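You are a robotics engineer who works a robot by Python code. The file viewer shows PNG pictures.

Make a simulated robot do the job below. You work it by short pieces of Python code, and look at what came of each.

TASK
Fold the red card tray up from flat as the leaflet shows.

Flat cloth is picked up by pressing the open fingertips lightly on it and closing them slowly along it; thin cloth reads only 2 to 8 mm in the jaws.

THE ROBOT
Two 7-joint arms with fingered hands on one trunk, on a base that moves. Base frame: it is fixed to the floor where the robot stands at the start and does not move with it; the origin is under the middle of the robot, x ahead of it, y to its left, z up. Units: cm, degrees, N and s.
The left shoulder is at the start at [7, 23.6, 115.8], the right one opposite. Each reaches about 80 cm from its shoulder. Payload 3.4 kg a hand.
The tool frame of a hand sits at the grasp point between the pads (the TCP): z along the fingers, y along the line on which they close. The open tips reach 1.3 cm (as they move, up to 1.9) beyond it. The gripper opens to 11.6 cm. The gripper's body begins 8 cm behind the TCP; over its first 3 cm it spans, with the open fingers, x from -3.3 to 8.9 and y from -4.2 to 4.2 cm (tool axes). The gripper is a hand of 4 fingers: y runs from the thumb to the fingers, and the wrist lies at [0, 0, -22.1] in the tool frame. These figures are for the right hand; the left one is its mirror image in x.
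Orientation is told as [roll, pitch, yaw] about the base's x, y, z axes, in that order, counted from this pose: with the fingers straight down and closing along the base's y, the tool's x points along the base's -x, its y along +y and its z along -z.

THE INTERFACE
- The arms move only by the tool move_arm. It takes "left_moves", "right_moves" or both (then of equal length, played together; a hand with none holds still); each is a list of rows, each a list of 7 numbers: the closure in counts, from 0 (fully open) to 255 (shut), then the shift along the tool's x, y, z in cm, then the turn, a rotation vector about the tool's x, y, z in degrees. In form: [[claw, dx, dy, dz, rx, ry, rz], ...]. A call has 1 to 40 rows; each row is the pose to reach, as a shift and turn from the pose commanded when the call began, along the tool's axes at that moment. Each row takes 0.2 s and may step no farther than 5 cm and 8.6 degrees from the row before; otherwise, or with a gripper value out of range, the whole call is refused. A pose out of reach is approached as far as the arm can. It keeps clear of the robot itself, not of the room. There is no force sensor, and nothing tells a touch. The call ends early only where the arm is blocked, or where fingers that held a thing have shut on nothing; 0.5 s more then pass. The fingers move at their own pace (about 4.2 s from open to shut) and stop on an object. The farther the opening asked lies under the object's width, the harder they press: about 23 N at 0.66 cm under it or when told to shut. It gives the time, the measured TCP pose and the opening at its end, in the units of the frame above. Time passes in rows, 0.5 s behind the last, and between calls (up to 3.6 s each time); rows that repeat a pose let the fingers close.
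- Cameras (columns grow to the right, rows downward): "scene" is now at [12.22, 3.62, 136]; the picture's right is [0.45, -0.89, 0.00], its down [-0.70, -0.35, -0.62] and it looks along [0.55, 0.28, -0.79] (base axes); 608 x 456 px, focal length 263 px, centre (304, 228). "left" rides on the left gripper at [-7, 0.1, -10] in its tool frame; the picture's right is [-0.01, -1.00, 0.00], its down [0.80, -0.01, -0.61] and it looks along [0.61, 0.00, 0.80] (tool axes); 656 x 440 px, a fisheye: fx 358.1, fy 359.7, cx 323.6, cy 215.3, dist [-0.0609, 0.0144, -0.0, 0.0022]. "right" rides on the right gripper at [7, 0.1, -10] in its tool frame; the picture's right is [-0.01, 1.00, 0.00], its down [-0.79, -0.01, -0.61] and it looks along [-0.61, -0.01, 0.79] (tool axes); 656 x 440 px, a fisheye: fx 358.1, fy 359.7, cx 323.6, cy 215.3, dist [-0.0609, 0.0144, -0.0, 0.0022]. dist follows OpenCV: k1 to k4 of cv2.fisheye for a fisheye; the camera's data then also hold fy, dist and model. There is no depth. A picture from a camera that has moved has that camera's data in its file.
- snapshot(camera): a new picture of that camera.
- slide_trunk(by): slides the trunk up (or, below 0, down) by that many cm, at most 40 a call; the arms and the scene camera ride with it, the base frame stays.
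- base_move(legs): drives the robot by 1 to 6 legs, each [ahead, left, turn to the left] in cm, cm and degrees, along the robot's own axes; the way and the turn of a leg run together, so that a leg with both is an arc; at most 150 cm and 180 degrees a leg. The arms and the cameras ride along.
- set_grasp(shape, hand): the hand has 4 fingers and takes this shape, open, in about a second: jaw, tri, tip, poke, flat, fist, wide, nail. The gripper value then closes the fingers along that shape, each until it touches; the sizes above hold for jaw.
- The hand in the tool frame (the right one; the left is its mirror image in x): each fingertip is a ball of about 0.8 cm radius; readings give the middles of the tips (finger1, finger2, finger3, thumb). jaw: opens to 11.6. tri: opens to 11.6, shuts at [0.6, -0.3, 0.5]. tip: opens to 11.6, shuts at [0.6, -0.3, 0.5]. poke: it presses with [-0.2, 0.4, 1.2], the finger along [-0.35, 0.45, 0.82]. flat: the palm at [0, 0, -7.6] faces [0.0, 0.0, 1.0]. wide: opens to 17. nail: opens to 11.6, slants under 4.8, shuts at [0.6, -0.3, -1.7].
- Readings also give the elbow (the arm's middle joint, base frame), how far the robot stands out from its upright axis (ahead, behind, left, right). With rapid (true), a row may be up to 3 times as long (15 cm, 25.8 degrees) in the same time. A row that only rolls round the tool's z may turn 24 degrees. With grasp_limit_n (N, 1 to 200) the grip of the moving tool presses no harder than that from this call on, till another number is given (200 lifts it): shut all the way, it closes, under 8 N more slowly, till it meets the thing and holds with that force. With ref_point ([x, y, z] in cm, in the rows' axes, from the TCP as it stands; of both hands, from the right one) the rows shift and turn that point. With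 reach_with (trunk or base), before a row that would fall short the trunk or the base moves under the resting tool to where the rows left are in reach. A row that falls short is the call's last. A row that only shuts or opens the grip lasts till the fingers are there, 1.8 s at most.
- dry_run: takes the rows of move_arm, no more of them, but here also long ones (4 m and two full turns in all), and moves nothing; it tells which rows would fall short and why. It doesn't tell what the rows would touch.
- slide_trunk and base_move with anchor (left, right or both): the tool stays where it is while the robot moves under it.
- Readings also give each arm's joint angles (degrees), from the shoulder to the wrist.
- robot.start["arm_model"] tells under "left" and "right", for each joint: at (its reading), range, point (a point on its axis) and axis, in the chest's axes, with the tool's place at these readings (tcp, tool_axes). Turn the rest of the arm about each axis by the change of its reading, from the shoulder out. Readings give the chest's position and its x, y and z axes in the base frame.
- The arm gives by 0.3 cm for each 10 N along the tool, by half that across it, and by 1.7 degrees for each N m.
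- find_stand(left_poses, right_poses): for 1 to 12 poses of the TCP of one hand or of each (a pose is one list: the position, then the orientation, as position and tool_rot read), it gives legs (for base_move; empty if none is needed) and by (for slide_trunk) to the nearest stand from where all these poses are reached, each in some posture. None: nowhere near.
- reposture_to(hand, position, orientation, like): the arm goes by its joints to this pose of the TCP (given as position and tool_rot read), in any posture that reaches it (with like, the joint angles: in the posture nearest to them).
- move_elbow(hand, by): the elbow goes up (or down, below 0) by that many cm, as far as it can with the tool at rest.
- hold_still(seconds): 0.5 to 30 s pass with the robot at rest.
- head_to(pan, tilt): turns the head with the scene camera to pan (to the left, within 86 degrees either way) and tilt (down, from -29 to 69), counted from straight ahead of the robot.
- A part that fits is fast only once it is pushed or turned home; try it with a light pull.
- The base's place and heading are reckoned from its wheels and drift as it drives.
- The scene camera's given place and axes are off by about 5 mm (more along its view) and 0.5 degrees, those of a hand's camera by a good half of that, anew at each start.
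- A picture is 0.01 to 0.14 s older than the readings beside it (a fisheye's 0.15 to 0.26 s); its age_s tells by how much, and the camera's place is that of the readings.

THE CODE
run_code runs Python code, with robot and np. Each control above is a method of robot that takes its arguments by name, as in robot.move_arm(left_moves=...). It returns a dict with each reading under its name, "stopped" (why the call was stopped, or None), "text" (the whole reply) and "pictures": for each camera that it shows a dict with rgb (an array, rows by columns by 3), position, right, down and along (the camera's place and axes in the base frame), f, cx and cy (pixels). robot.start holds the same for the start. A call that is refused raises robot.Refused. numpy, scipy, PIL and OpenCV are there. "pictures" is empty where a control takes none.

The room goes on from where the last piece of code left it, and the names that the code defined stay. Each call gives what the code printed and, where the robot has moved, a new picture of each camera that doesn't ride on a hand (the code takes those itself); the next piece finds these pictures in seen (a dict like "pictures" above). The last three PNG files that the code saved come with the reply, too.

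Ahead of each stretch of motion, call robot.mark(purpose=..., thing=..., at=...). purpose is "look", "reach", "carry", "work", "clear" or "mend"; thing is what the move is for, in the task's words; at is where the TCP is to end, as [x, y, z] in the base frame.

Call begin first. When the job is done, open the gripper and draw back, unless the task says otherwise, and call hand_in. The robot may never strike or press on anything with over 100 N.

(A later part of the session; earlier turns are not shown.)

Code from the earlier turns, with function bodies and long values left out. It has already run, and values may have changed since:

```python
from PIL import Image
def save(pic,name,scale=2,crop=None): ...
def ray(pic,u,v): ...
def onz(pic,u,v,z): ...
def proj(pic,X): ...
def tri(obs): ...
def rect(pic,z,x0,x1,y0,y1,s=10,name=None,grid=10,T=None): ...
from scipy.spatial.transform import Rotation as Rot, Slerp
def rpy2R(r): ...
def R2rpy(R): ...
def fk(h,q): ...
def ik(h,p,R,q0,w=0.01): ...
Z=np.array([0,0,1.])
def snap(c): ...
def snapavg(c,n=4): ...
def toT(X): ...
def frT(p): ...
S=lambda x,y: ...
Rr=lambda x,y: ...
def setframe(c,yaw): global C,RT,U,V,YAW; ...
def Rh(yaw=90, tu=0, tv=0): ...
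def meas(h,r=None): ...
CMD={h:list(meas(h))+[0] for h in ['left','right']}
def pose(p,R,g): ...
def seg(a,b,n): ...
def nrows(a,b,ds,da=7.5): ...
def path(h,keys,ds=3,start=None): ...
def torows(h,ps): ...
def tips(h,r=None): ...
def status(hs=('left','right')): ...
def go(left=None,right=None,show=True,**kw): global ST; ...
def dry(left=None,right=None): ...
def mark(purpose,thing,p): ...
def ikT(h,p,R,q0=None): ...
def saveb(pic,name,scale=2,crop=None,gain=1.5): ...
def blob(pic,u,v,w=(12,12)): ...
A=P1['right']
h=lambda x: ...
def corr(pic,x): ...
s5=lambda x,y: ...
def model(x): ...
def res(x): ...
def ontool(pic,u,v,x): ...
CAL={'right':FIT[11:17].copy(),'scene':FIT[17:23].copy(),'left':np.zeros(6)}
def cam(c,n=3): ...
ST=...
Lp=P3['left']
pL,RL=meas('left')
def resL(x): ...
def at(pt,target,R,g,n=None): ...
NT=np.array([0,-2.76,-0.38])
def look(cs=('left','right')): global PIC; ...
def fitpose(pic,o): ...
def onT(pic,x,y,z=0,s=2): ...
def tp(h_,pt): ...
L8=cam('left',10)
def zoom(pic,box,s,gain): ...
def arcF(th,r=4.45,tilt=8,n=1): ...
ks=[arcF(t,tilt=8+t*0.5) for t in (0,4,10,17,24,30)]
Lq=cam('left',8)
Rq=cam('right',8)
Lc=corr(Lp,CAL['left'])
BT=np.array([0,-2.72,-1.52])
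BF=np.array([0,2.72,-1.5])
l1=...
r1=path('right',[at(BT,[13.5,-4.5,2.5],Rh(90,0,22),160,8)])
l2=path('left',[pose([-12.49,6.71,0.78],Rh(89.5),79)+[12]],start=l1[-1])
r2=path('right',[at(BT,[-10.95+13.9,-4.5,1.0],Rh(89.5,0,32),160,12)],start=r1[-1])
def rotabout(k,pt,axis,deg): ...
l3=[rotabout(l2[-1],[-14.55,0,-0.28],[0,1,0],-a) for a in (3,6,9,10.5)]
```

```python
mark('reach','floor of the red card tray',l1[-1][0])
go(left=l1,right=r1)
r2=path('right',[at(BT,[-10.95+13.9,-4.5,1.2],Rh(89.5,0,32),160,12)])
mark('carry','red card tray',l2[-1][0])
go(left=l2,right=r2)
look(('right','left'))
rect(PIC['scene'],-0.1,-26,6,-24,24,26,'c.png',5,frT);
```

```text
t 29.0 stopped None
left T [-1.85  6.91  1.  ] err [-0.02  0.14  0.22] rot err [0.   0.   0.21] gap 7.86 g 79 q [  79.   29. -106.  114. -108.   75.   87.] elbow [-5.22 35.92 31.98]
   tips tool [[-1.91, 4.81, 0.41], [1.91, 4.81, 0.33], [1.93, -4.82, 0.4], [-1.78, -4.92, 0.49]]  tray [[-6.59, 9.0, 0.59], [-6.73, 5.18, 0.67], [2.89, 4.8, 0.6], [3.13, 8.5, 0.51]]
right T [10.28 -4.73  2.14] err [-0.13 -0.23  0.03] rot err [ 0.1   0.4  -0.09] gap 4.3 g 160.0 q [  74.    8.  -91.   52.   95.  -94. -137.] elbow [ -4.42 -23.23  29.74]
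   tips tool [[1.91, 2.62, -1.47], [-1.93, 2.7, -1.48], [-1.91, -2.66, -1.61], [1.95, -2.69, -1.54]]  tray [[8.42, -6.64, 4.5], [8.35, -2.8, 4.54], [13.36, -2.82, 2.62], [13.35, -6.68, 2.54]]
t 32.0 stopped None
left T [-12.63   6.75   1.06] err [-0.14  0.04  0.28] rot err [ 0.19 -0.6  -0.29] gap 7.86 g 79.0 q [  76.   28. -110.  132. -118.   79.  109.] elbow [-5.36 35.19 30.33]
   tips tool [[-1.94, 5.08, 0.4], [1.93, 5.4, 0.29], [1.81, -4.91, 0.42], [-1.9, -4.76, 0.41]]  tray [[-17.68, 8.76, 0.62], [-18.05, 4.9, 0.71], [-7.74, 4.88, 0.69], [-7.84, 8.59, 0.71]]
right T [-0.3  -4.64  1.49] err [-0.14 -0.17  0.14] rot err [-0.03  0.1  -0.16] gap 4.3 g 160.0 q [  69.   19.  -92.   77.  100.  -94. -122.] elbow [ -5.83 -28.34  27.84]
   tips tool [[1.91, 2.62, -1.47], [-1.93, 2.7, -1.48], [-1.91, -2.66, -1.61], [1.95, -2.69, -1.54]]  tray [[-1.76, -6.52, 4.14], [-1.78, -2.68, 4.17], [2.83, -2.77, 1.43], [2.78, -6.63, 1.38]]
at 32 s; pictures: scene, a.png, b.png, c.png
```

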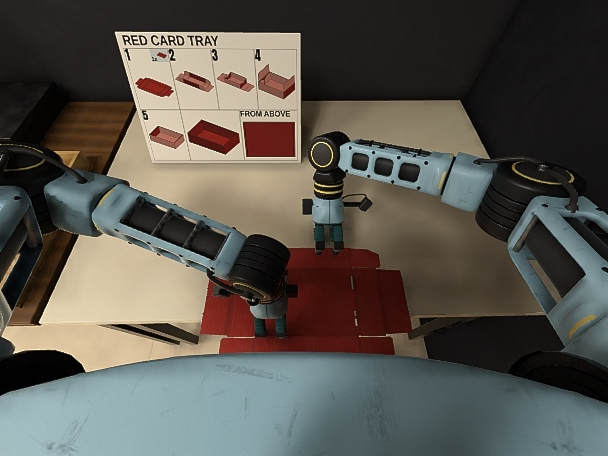

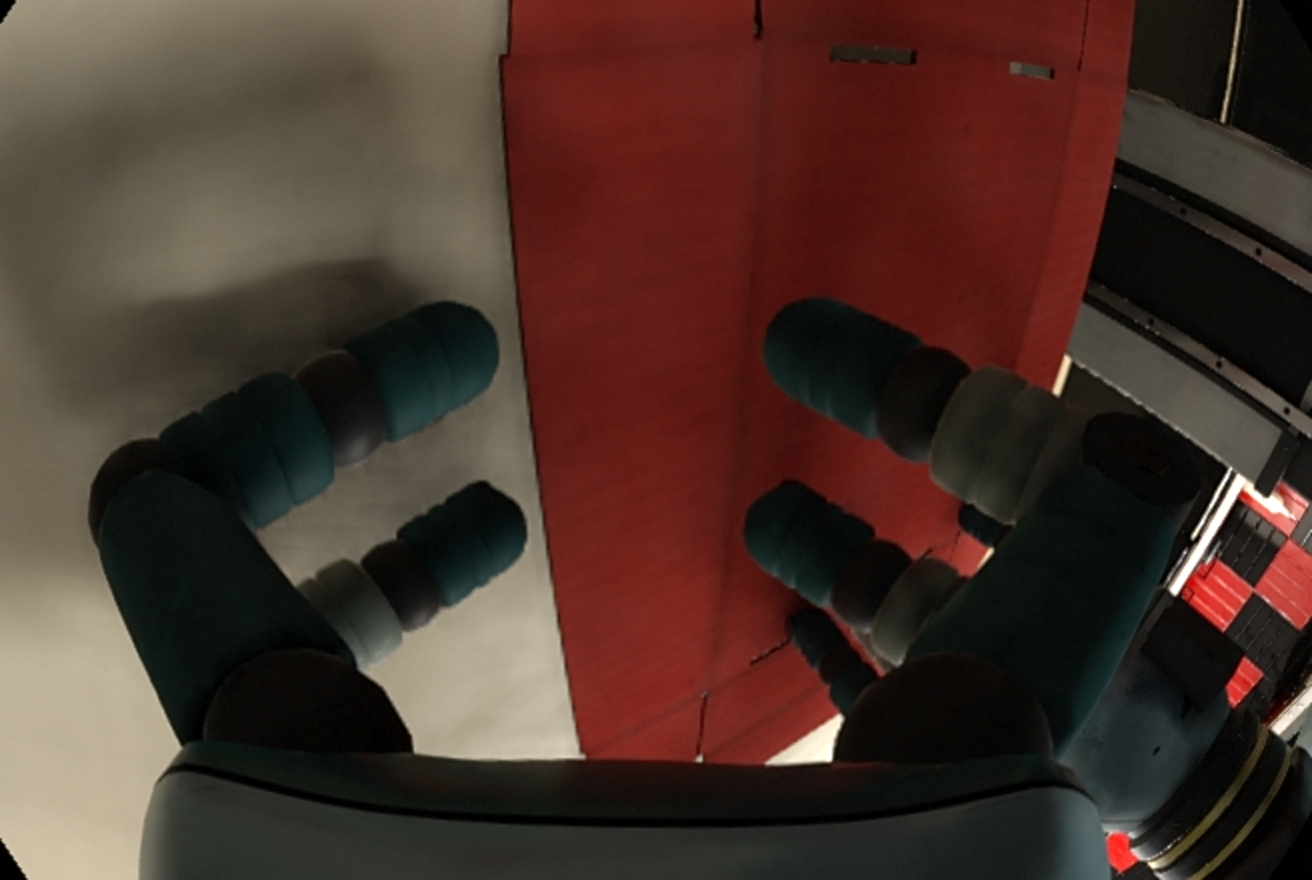

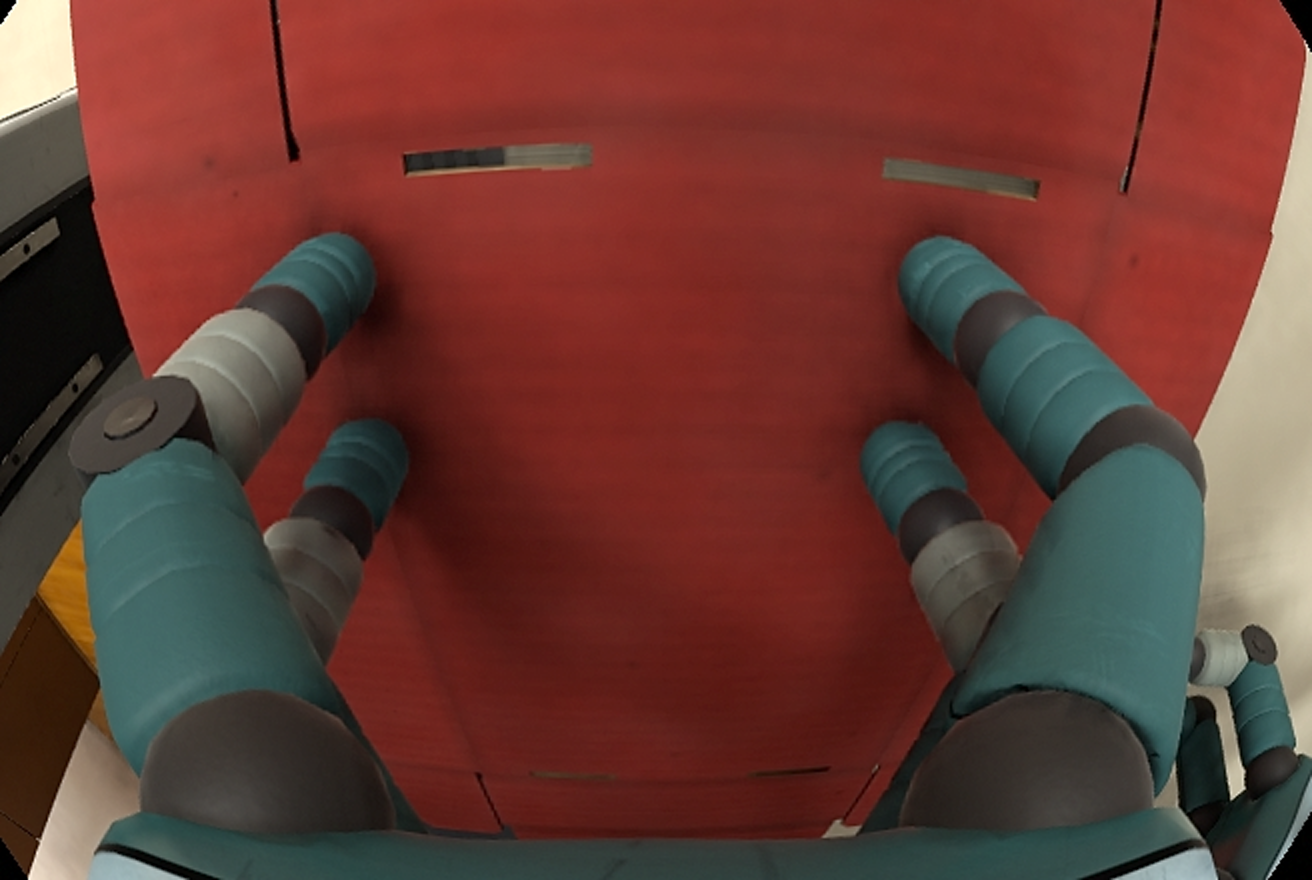

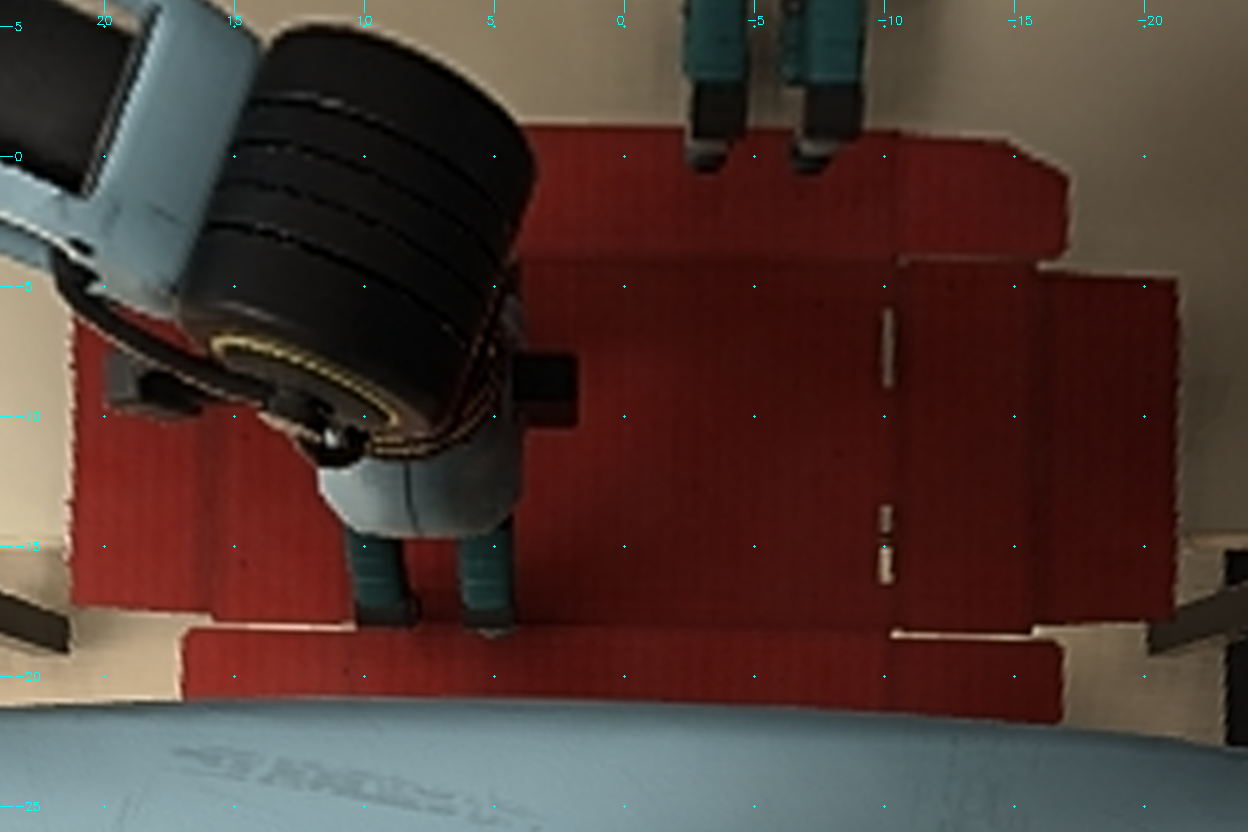

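```python
Lhold=list(CMD['left'])
l3=[rotabout(Lhold,[-14.5,0,-0.28],[0,1,0],-a) for a in (2,4.5,7,9,10.5)]
mark('work','red card tray',l3[-1][0])
go(left=l3)
look(('right','left','scene'))
```

```text
t 33.6 stopped None
left T [-12.96   6.57   1.4 ] err [-0.24 -0.14  0.28] rot err [-0.38  0.6  -0.2 ] gap 8.08 g 79.0 q [  76.   26. -114.  137. -130.   84.  119.] elbow [-5.03 34.38 30.04]
   tips tool [[-1.88, 4.94, 0.5], [1.95, 4.89, 0.49], [1.91, -4.85, 0.48], [-1.81, -4.83, 0.55]]  tray [[-17.71, 8.5, 0.05], [-17.71, 4.67, 0.09], [-8.12, 4.6, 1.77], [-8.08, 8.32, 1.68]]
at 34 s; pictures: scene, a.png, b.png, c.png
```

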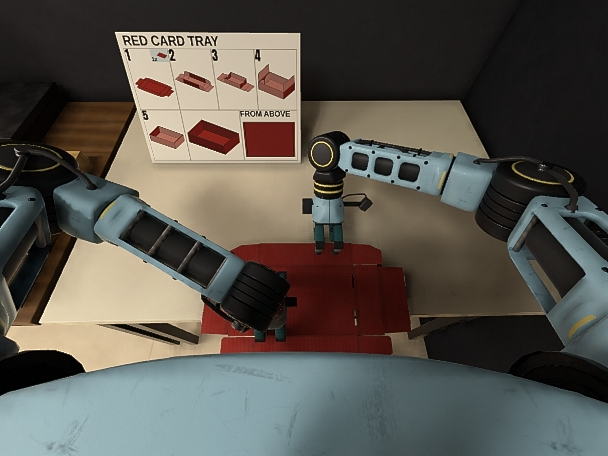

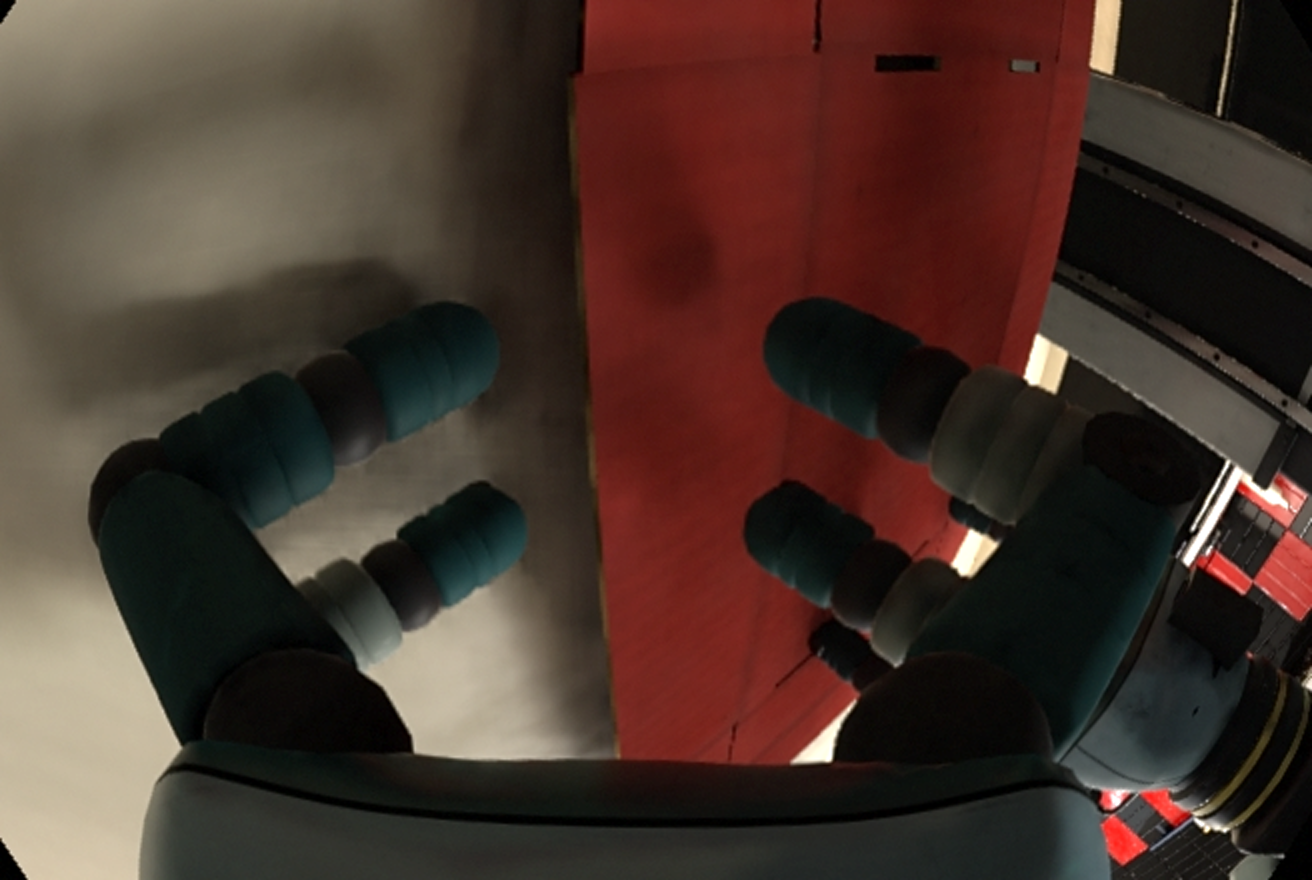

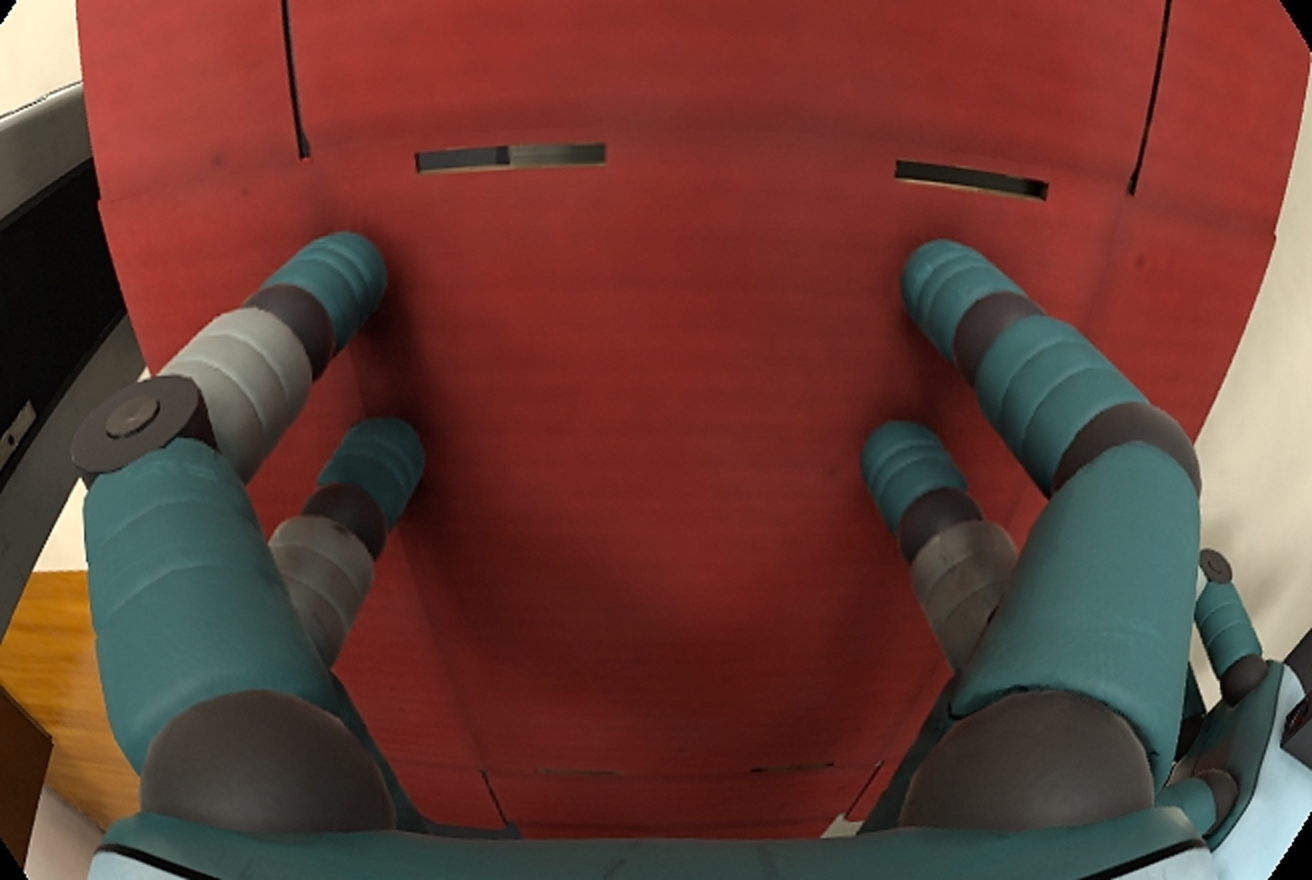

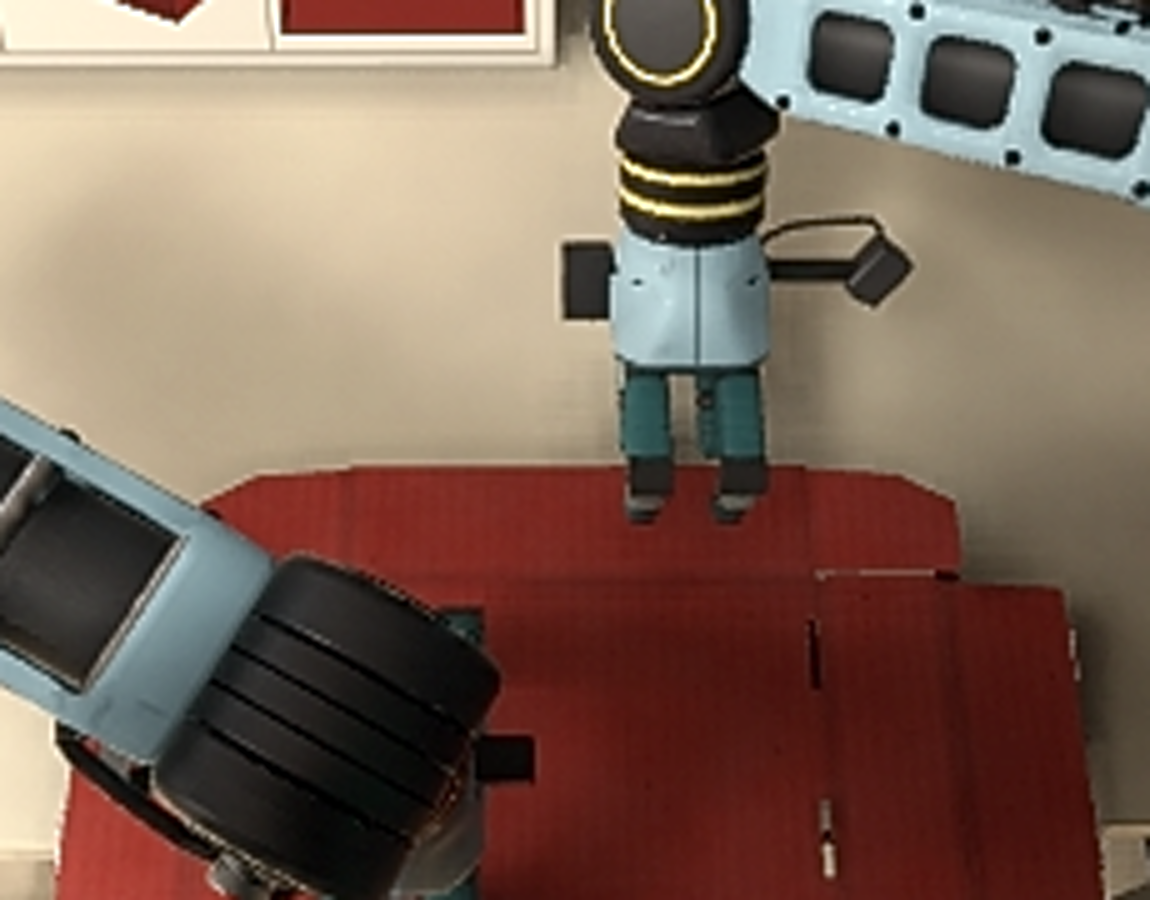

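```python
sc=lambda x,y:(PIC['scene'],190+(x-2)/5,150+(y-2)/5)
rc=lambda x,y:(PIC['right'],h(x),h(y));lc=lambda x,y:(PIC['left'],h(x),h(y))
def T2(*o): X,e=tri(o);return toT(X),round(float(e[0]),2)
e_,_=T2(rc(575,75),sc(805,466));print(e_,_,T2(rc(817,47),sc(820,577)))
assert e_[2]>2.2
UC=-10.95
def wallpose(sgn,th,rho,tilt,v=-4.5,n=1,off=0.9,uc=None):
    t=np.radians(th);uc=UC if uc is None else uc
    return at(BT if sgn>0 else BF,[uc+sgn*(7.16+rho*np.cos(t)+off*np.sin(t)),v,-0.15+rho*np.sin(t)-off*np.cos(t)],Rh(89.3,0,sgn*tilt),160,n)
R_=Rh(89.3,0,32)
rr=path('right',[at(BT,[1.8,-4.5,0.8],R_,160,2),at(BT,[UC+10.75,-4.5,0.8],R_,160,3),at(BT,[UC+10.7,-4.5,0.85],R_,160,4),wallpose(1,40,3.5,31),wallpose(1,50,3.5,29)])
ll=[CMD['left']]*5+[rotabout(Lhold,[-14.5,0,-0.28],[0,1,0],-a) for a in (8,5,2,0)]
mark('work','far long wall of the red card tray',rr[-1][0])
go(left=ll,right=rr)
look(('right','left','scene'))
```

```text
[  0.92 -10.4    2.5 ] 0.06 (array([ -4.1 , -10.53,   1.65]), 0.17)
t 36.4 stopped None
left T [-12.62   6.72   1.23] err [-0.13  0.01  0.45] rot err [-0.41 -0.7  -0.09] gap 7.93 g 79.0 q [  76.   29. -110.  132. -118.   79.  109.] elbow [-5.4  35.42 30.13]
   tips tool [[-1.94, 4.82, 0.49], [1.88, 4.75, 0.54], [1.89, -4.67, 0.49], [-1.91, -4.74, 0.5]]  tray [[-17.41, 8.71, 0.67], [-17.38, 4.88, 0.65], [-7.96, 4.78, 0.81], [-7.85, 8.58, 0.78]]
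right T [-4.09 -4.72  1.88] err [-0.12 -0.26 -0.06] rot err [ 0.04  0.3  -0.18] gap 4.44 g 160.0 q [  69.   25.  -94.   92.   98.  -90. -114.] elbow [ -7.   -31.2   27.93]
   tips tool [[1.91, 2.62, -1.47], [-1.93, 2.7, -1.48], [-1.83, -2.82, -1.36], [1.86, -2.84, -1.36]]  tray [[-5.68, -6.6, 4.46], [-5.69, -2.76, 4.49], [-0.94, -2.94, 1.68], [-0.97, -6.63, 1.69]]
at 37 s; pictures: scene, a.png, b.png, c.png
```

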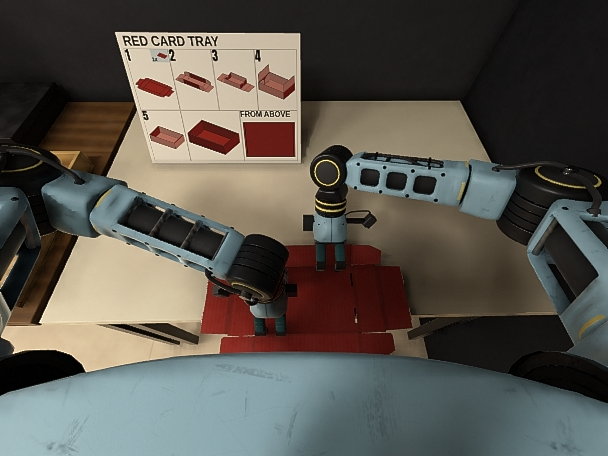

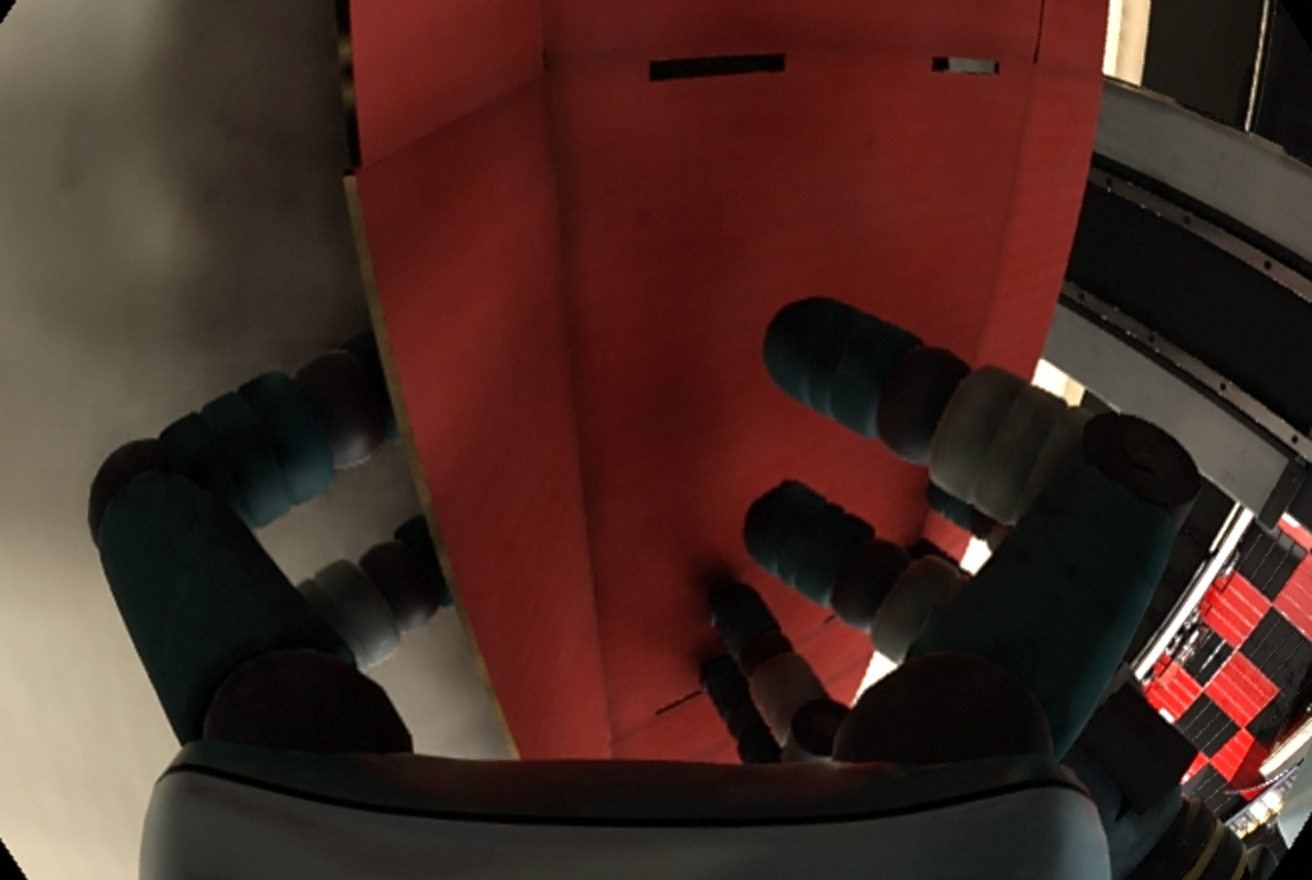

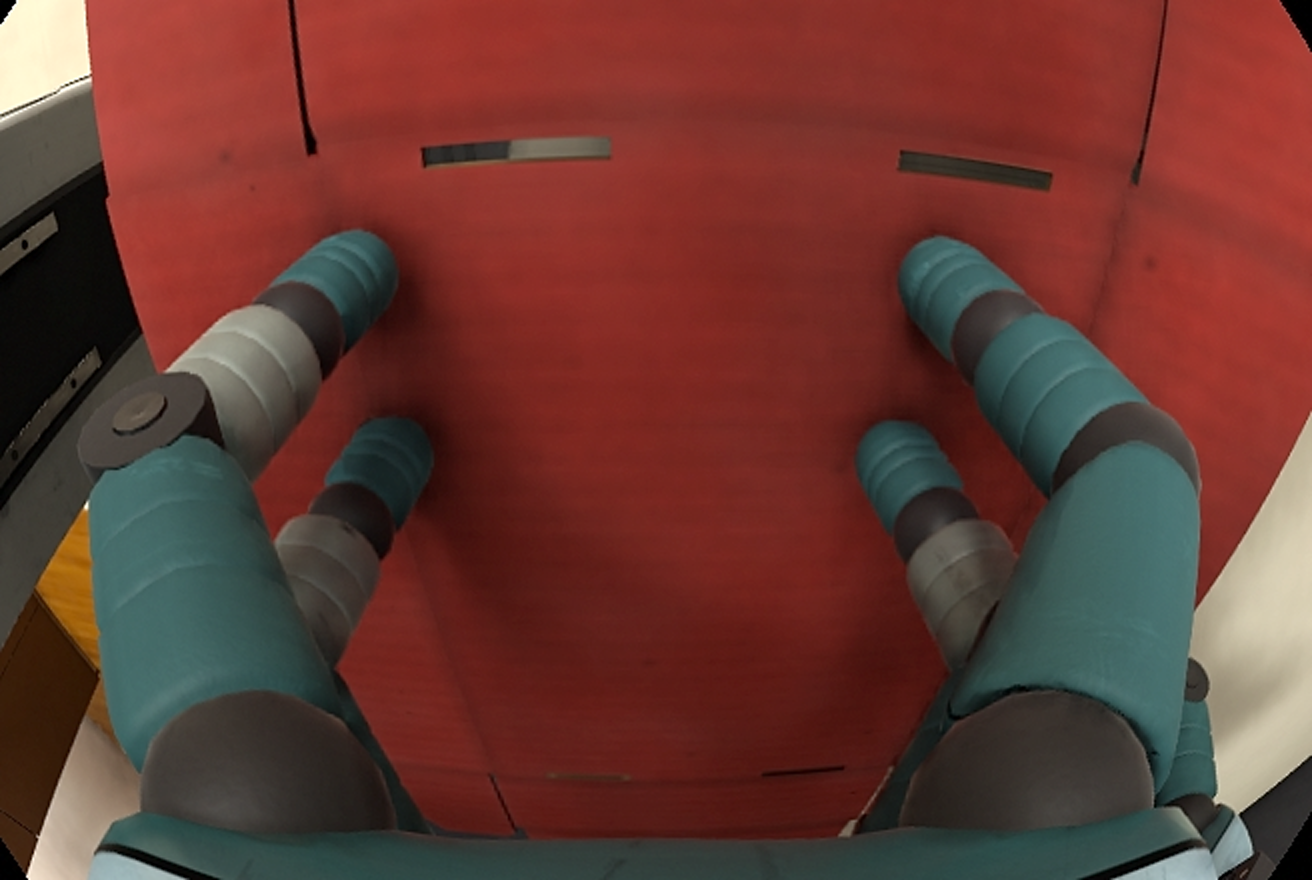

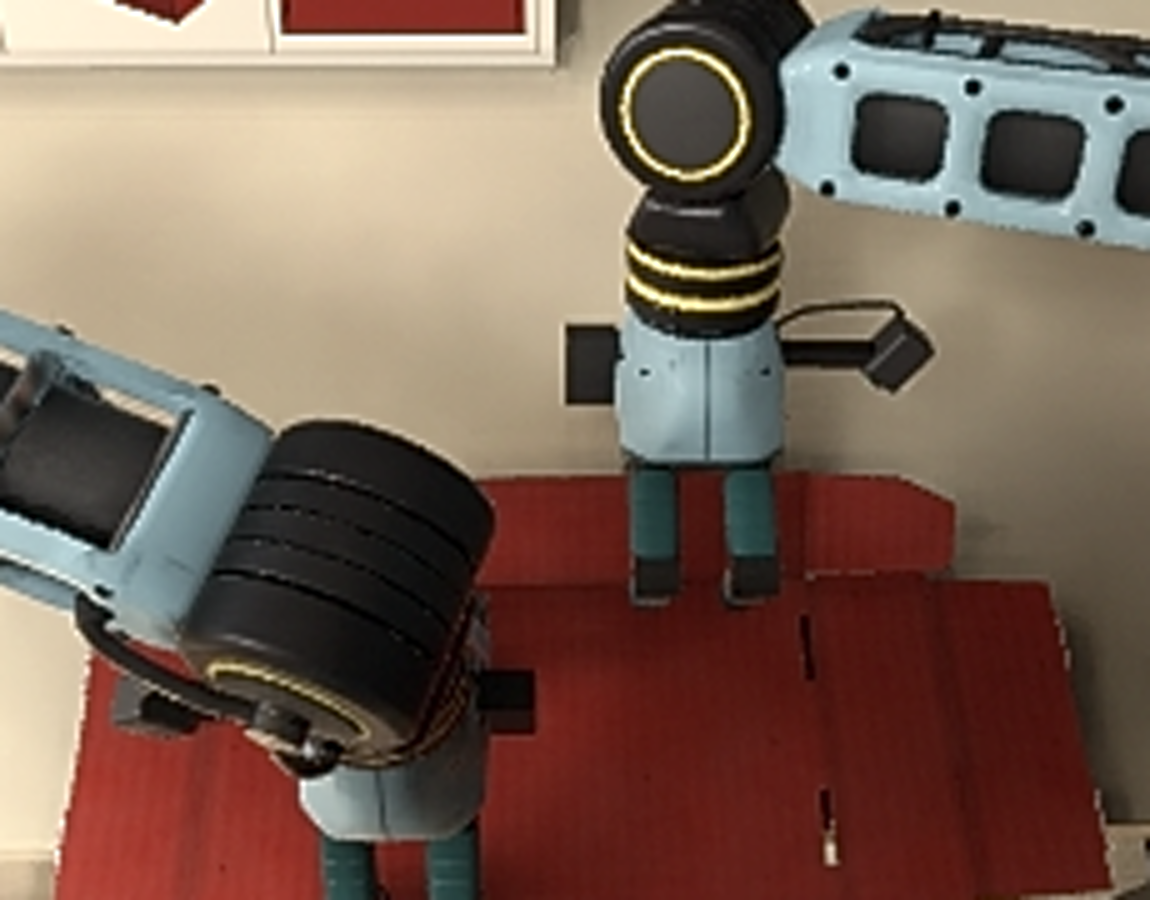

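```python
print(T2(rc(357,175),sc(803,471)),T2(rc(545,68),sc(808,579)))
Lh2=[Lhold[0]-0.2*Z,Lhold[1],Lhold[2]]
ths=[60,70,80,90,98,106,113,119]
rr=path('right',[wallpose(1,t,3.6,29-(t-50)*12/70) for t in ths])
mark('work','far long wall of the red card tray',rr[-1][0])
go(left=[Lh2],right=rr)
look(('right','left','scene'))
```

```text
(array([ -0.12, -10.03,   4.07]), 0.05) (array([ -3.65, -10.33,   0.4 ]), 0.1)
t 39.0 stopped None
left T [-12.46   6.49   1.15] err [ 0.03 -0.22  0.57] rot err [-0.3  -0.2  -0.29] gap 7.96 g 79.0 q [  76.   28. -110.  132. -118.   79.  108.] elbow [-5.51 35.26 30.07]
   tips tool [[-1.9, 4.79, 0.41], [1.88, 4.75, 0.54], [1.9, -4.79, 0.51], [-1.91, -4.74, 0.5]]  tray [[-17.22, 8.45, 0.72], [-17.23, 4.67, 0.61], [-7.69, 4.52, 0.67], [-7.69, 8.33, 0.66]]
right T [-7.9  -4.67  2.88] err [-0.1  -0.21  0.1 ] rot err [ 0.01  0.13 -0.12] gap 4.31 g 160.0 q [ 71.  31. -96. 113.  86. -85. -98.] elbow [ -8.03 -34.05  29.14]
   tips tool [[1.91, 2.62, -1.47], [-1.93, 2.7, -1.48], [-1.88, -2.71, -1.5], [1.96, -2.71, -1.48]]  tray [[-9.99, -6.55, 5.07], [-10.01, -2.71, 5.09], [-4.84, -2.83, 3.5], [-4.9, -6.67, 3.5]]
at 39 s; pictures: scene, a.png, b.png, c.png
```

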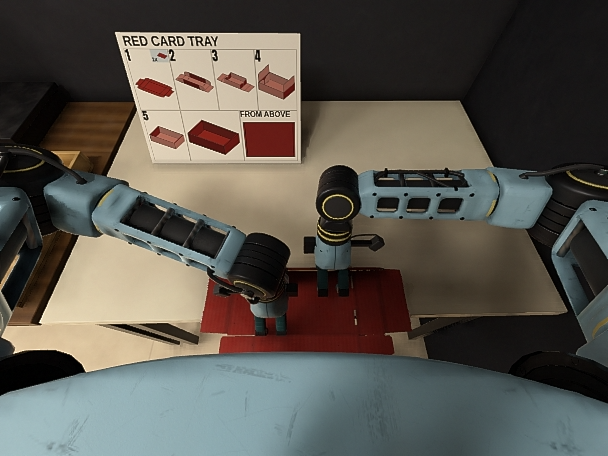

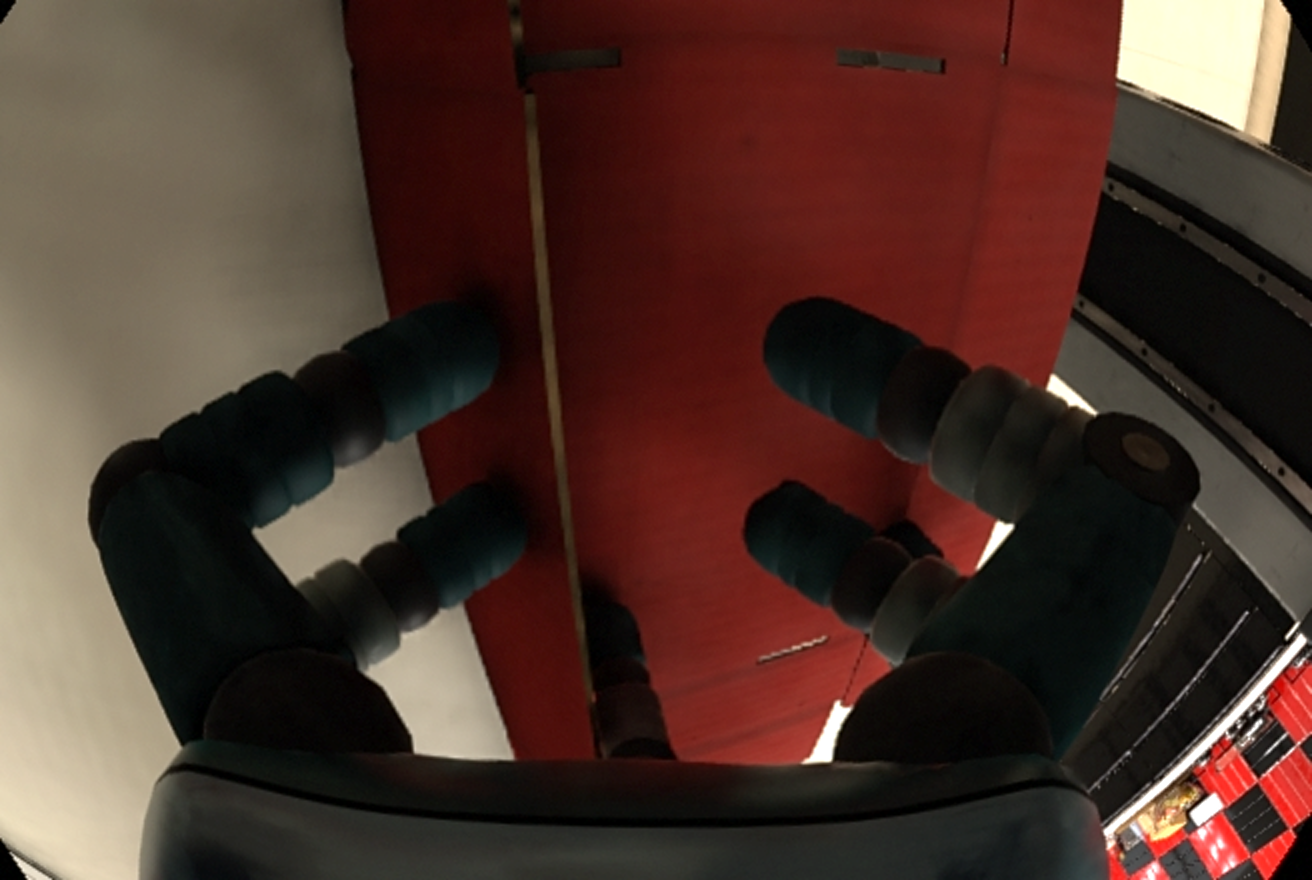

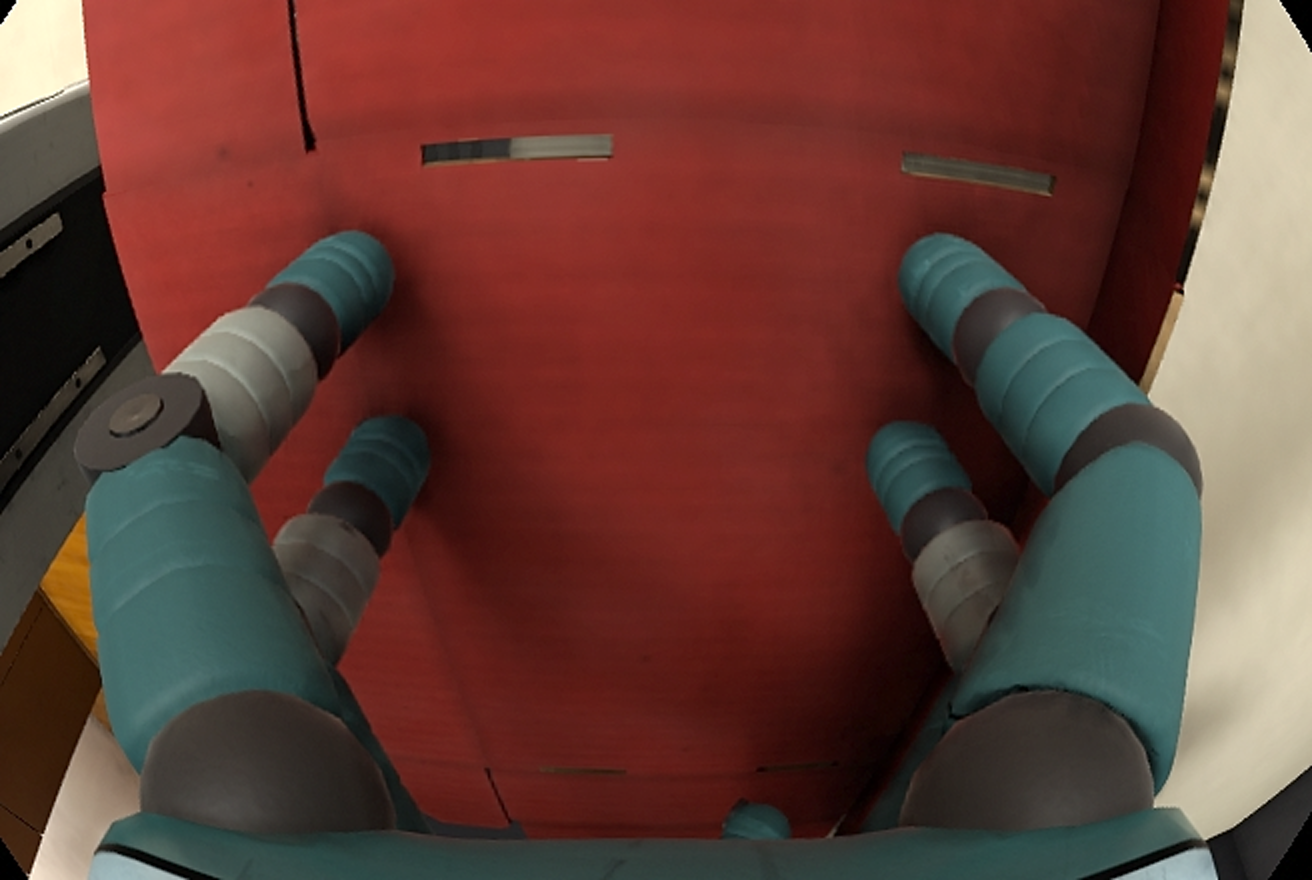

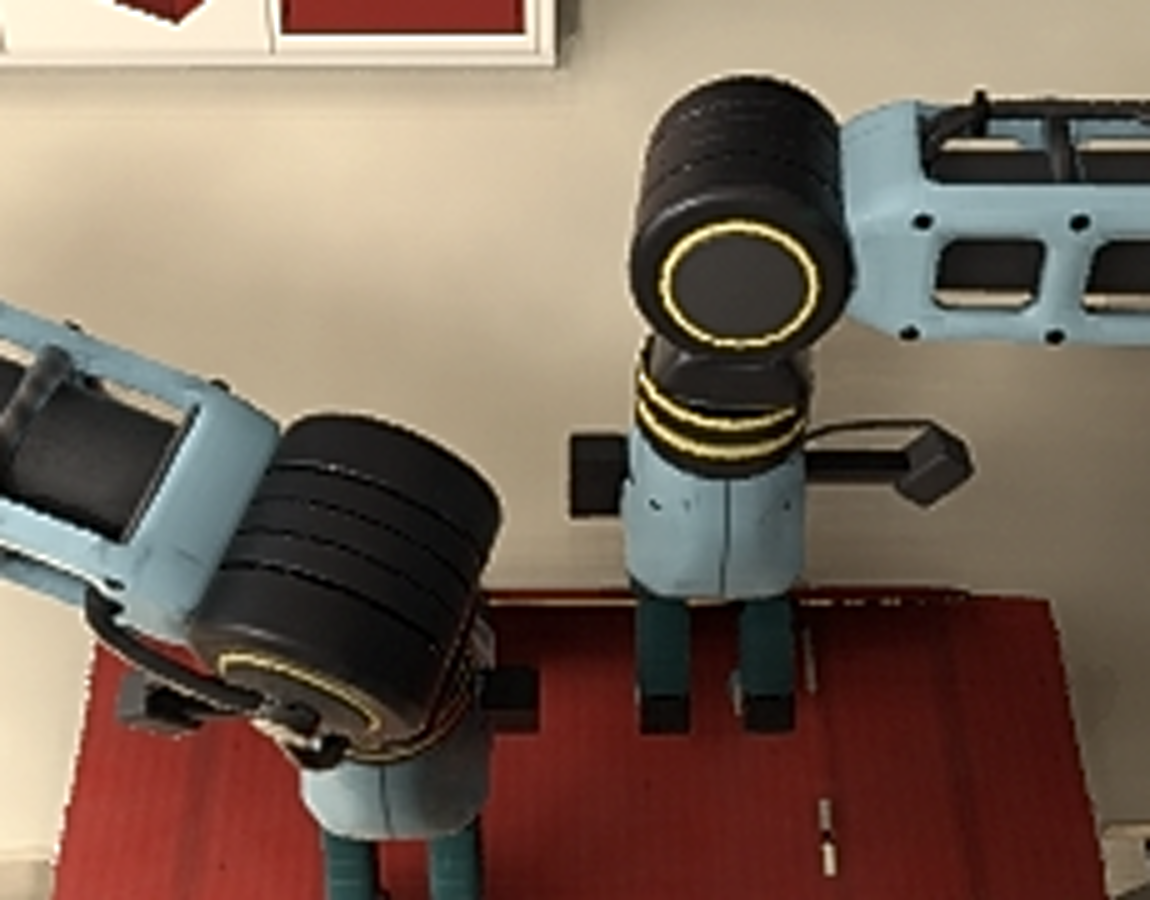

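```python
def onplane(o,axis,val):
    pic,u,v=o;p=toT(pic['position']);r=RT.T@ray(pic,u,v);return p+r*(val-p[axis])/r[axis]
print('folded',onplane(rc(530,95),1,-10.3),onplane(rc(352,66),2,-0.2),onplane(lc(1178,294),1,10.5),onplane(lc(1130,185),2,-0.1))
rr=path('right',[wallpose(1,t,r_,17) for t,r_ in [(108,3.6),(96,3.7),(86,3.9),(78,4.1)]])
mark('clear','far long wall of the red card tray',rr[-1][0])
go(right=rr)
look(('right','left','scene'))
```

```text
folded [ -6.31 -10.3    4.63] [ -3.85 -10.57  -0.2 ] [-6.66 10.5   4.7 ] [-3.84 10.44 -0.1 ]
t 40.8 stopped None
right T [-5.34 -4.73  3.06] err [-0.23 -0.26  0.05] rot err [ 0.   -0.1  -0.12] gap 4.43 g 160.0 q [  72.   30.  -94.  108.   87.  -86. -102.] elbow [ -7.55 -33.48  29.32]
   tips tool [[1.91, 2.62, -1.47], [-1.93, 2.7, -1.48], [-1.9, -2.89, -1.53], [1.91, -2.81, -1.37]]  tray [[-7.44, -6.6, 5.24], [-7.46, -2.76, 5.26], [-2.1, -2.87, 3.68], [-2.28, -6.68, 3.56]]
at 41 s; pictures: scene, a.png, b.png, c.png
```

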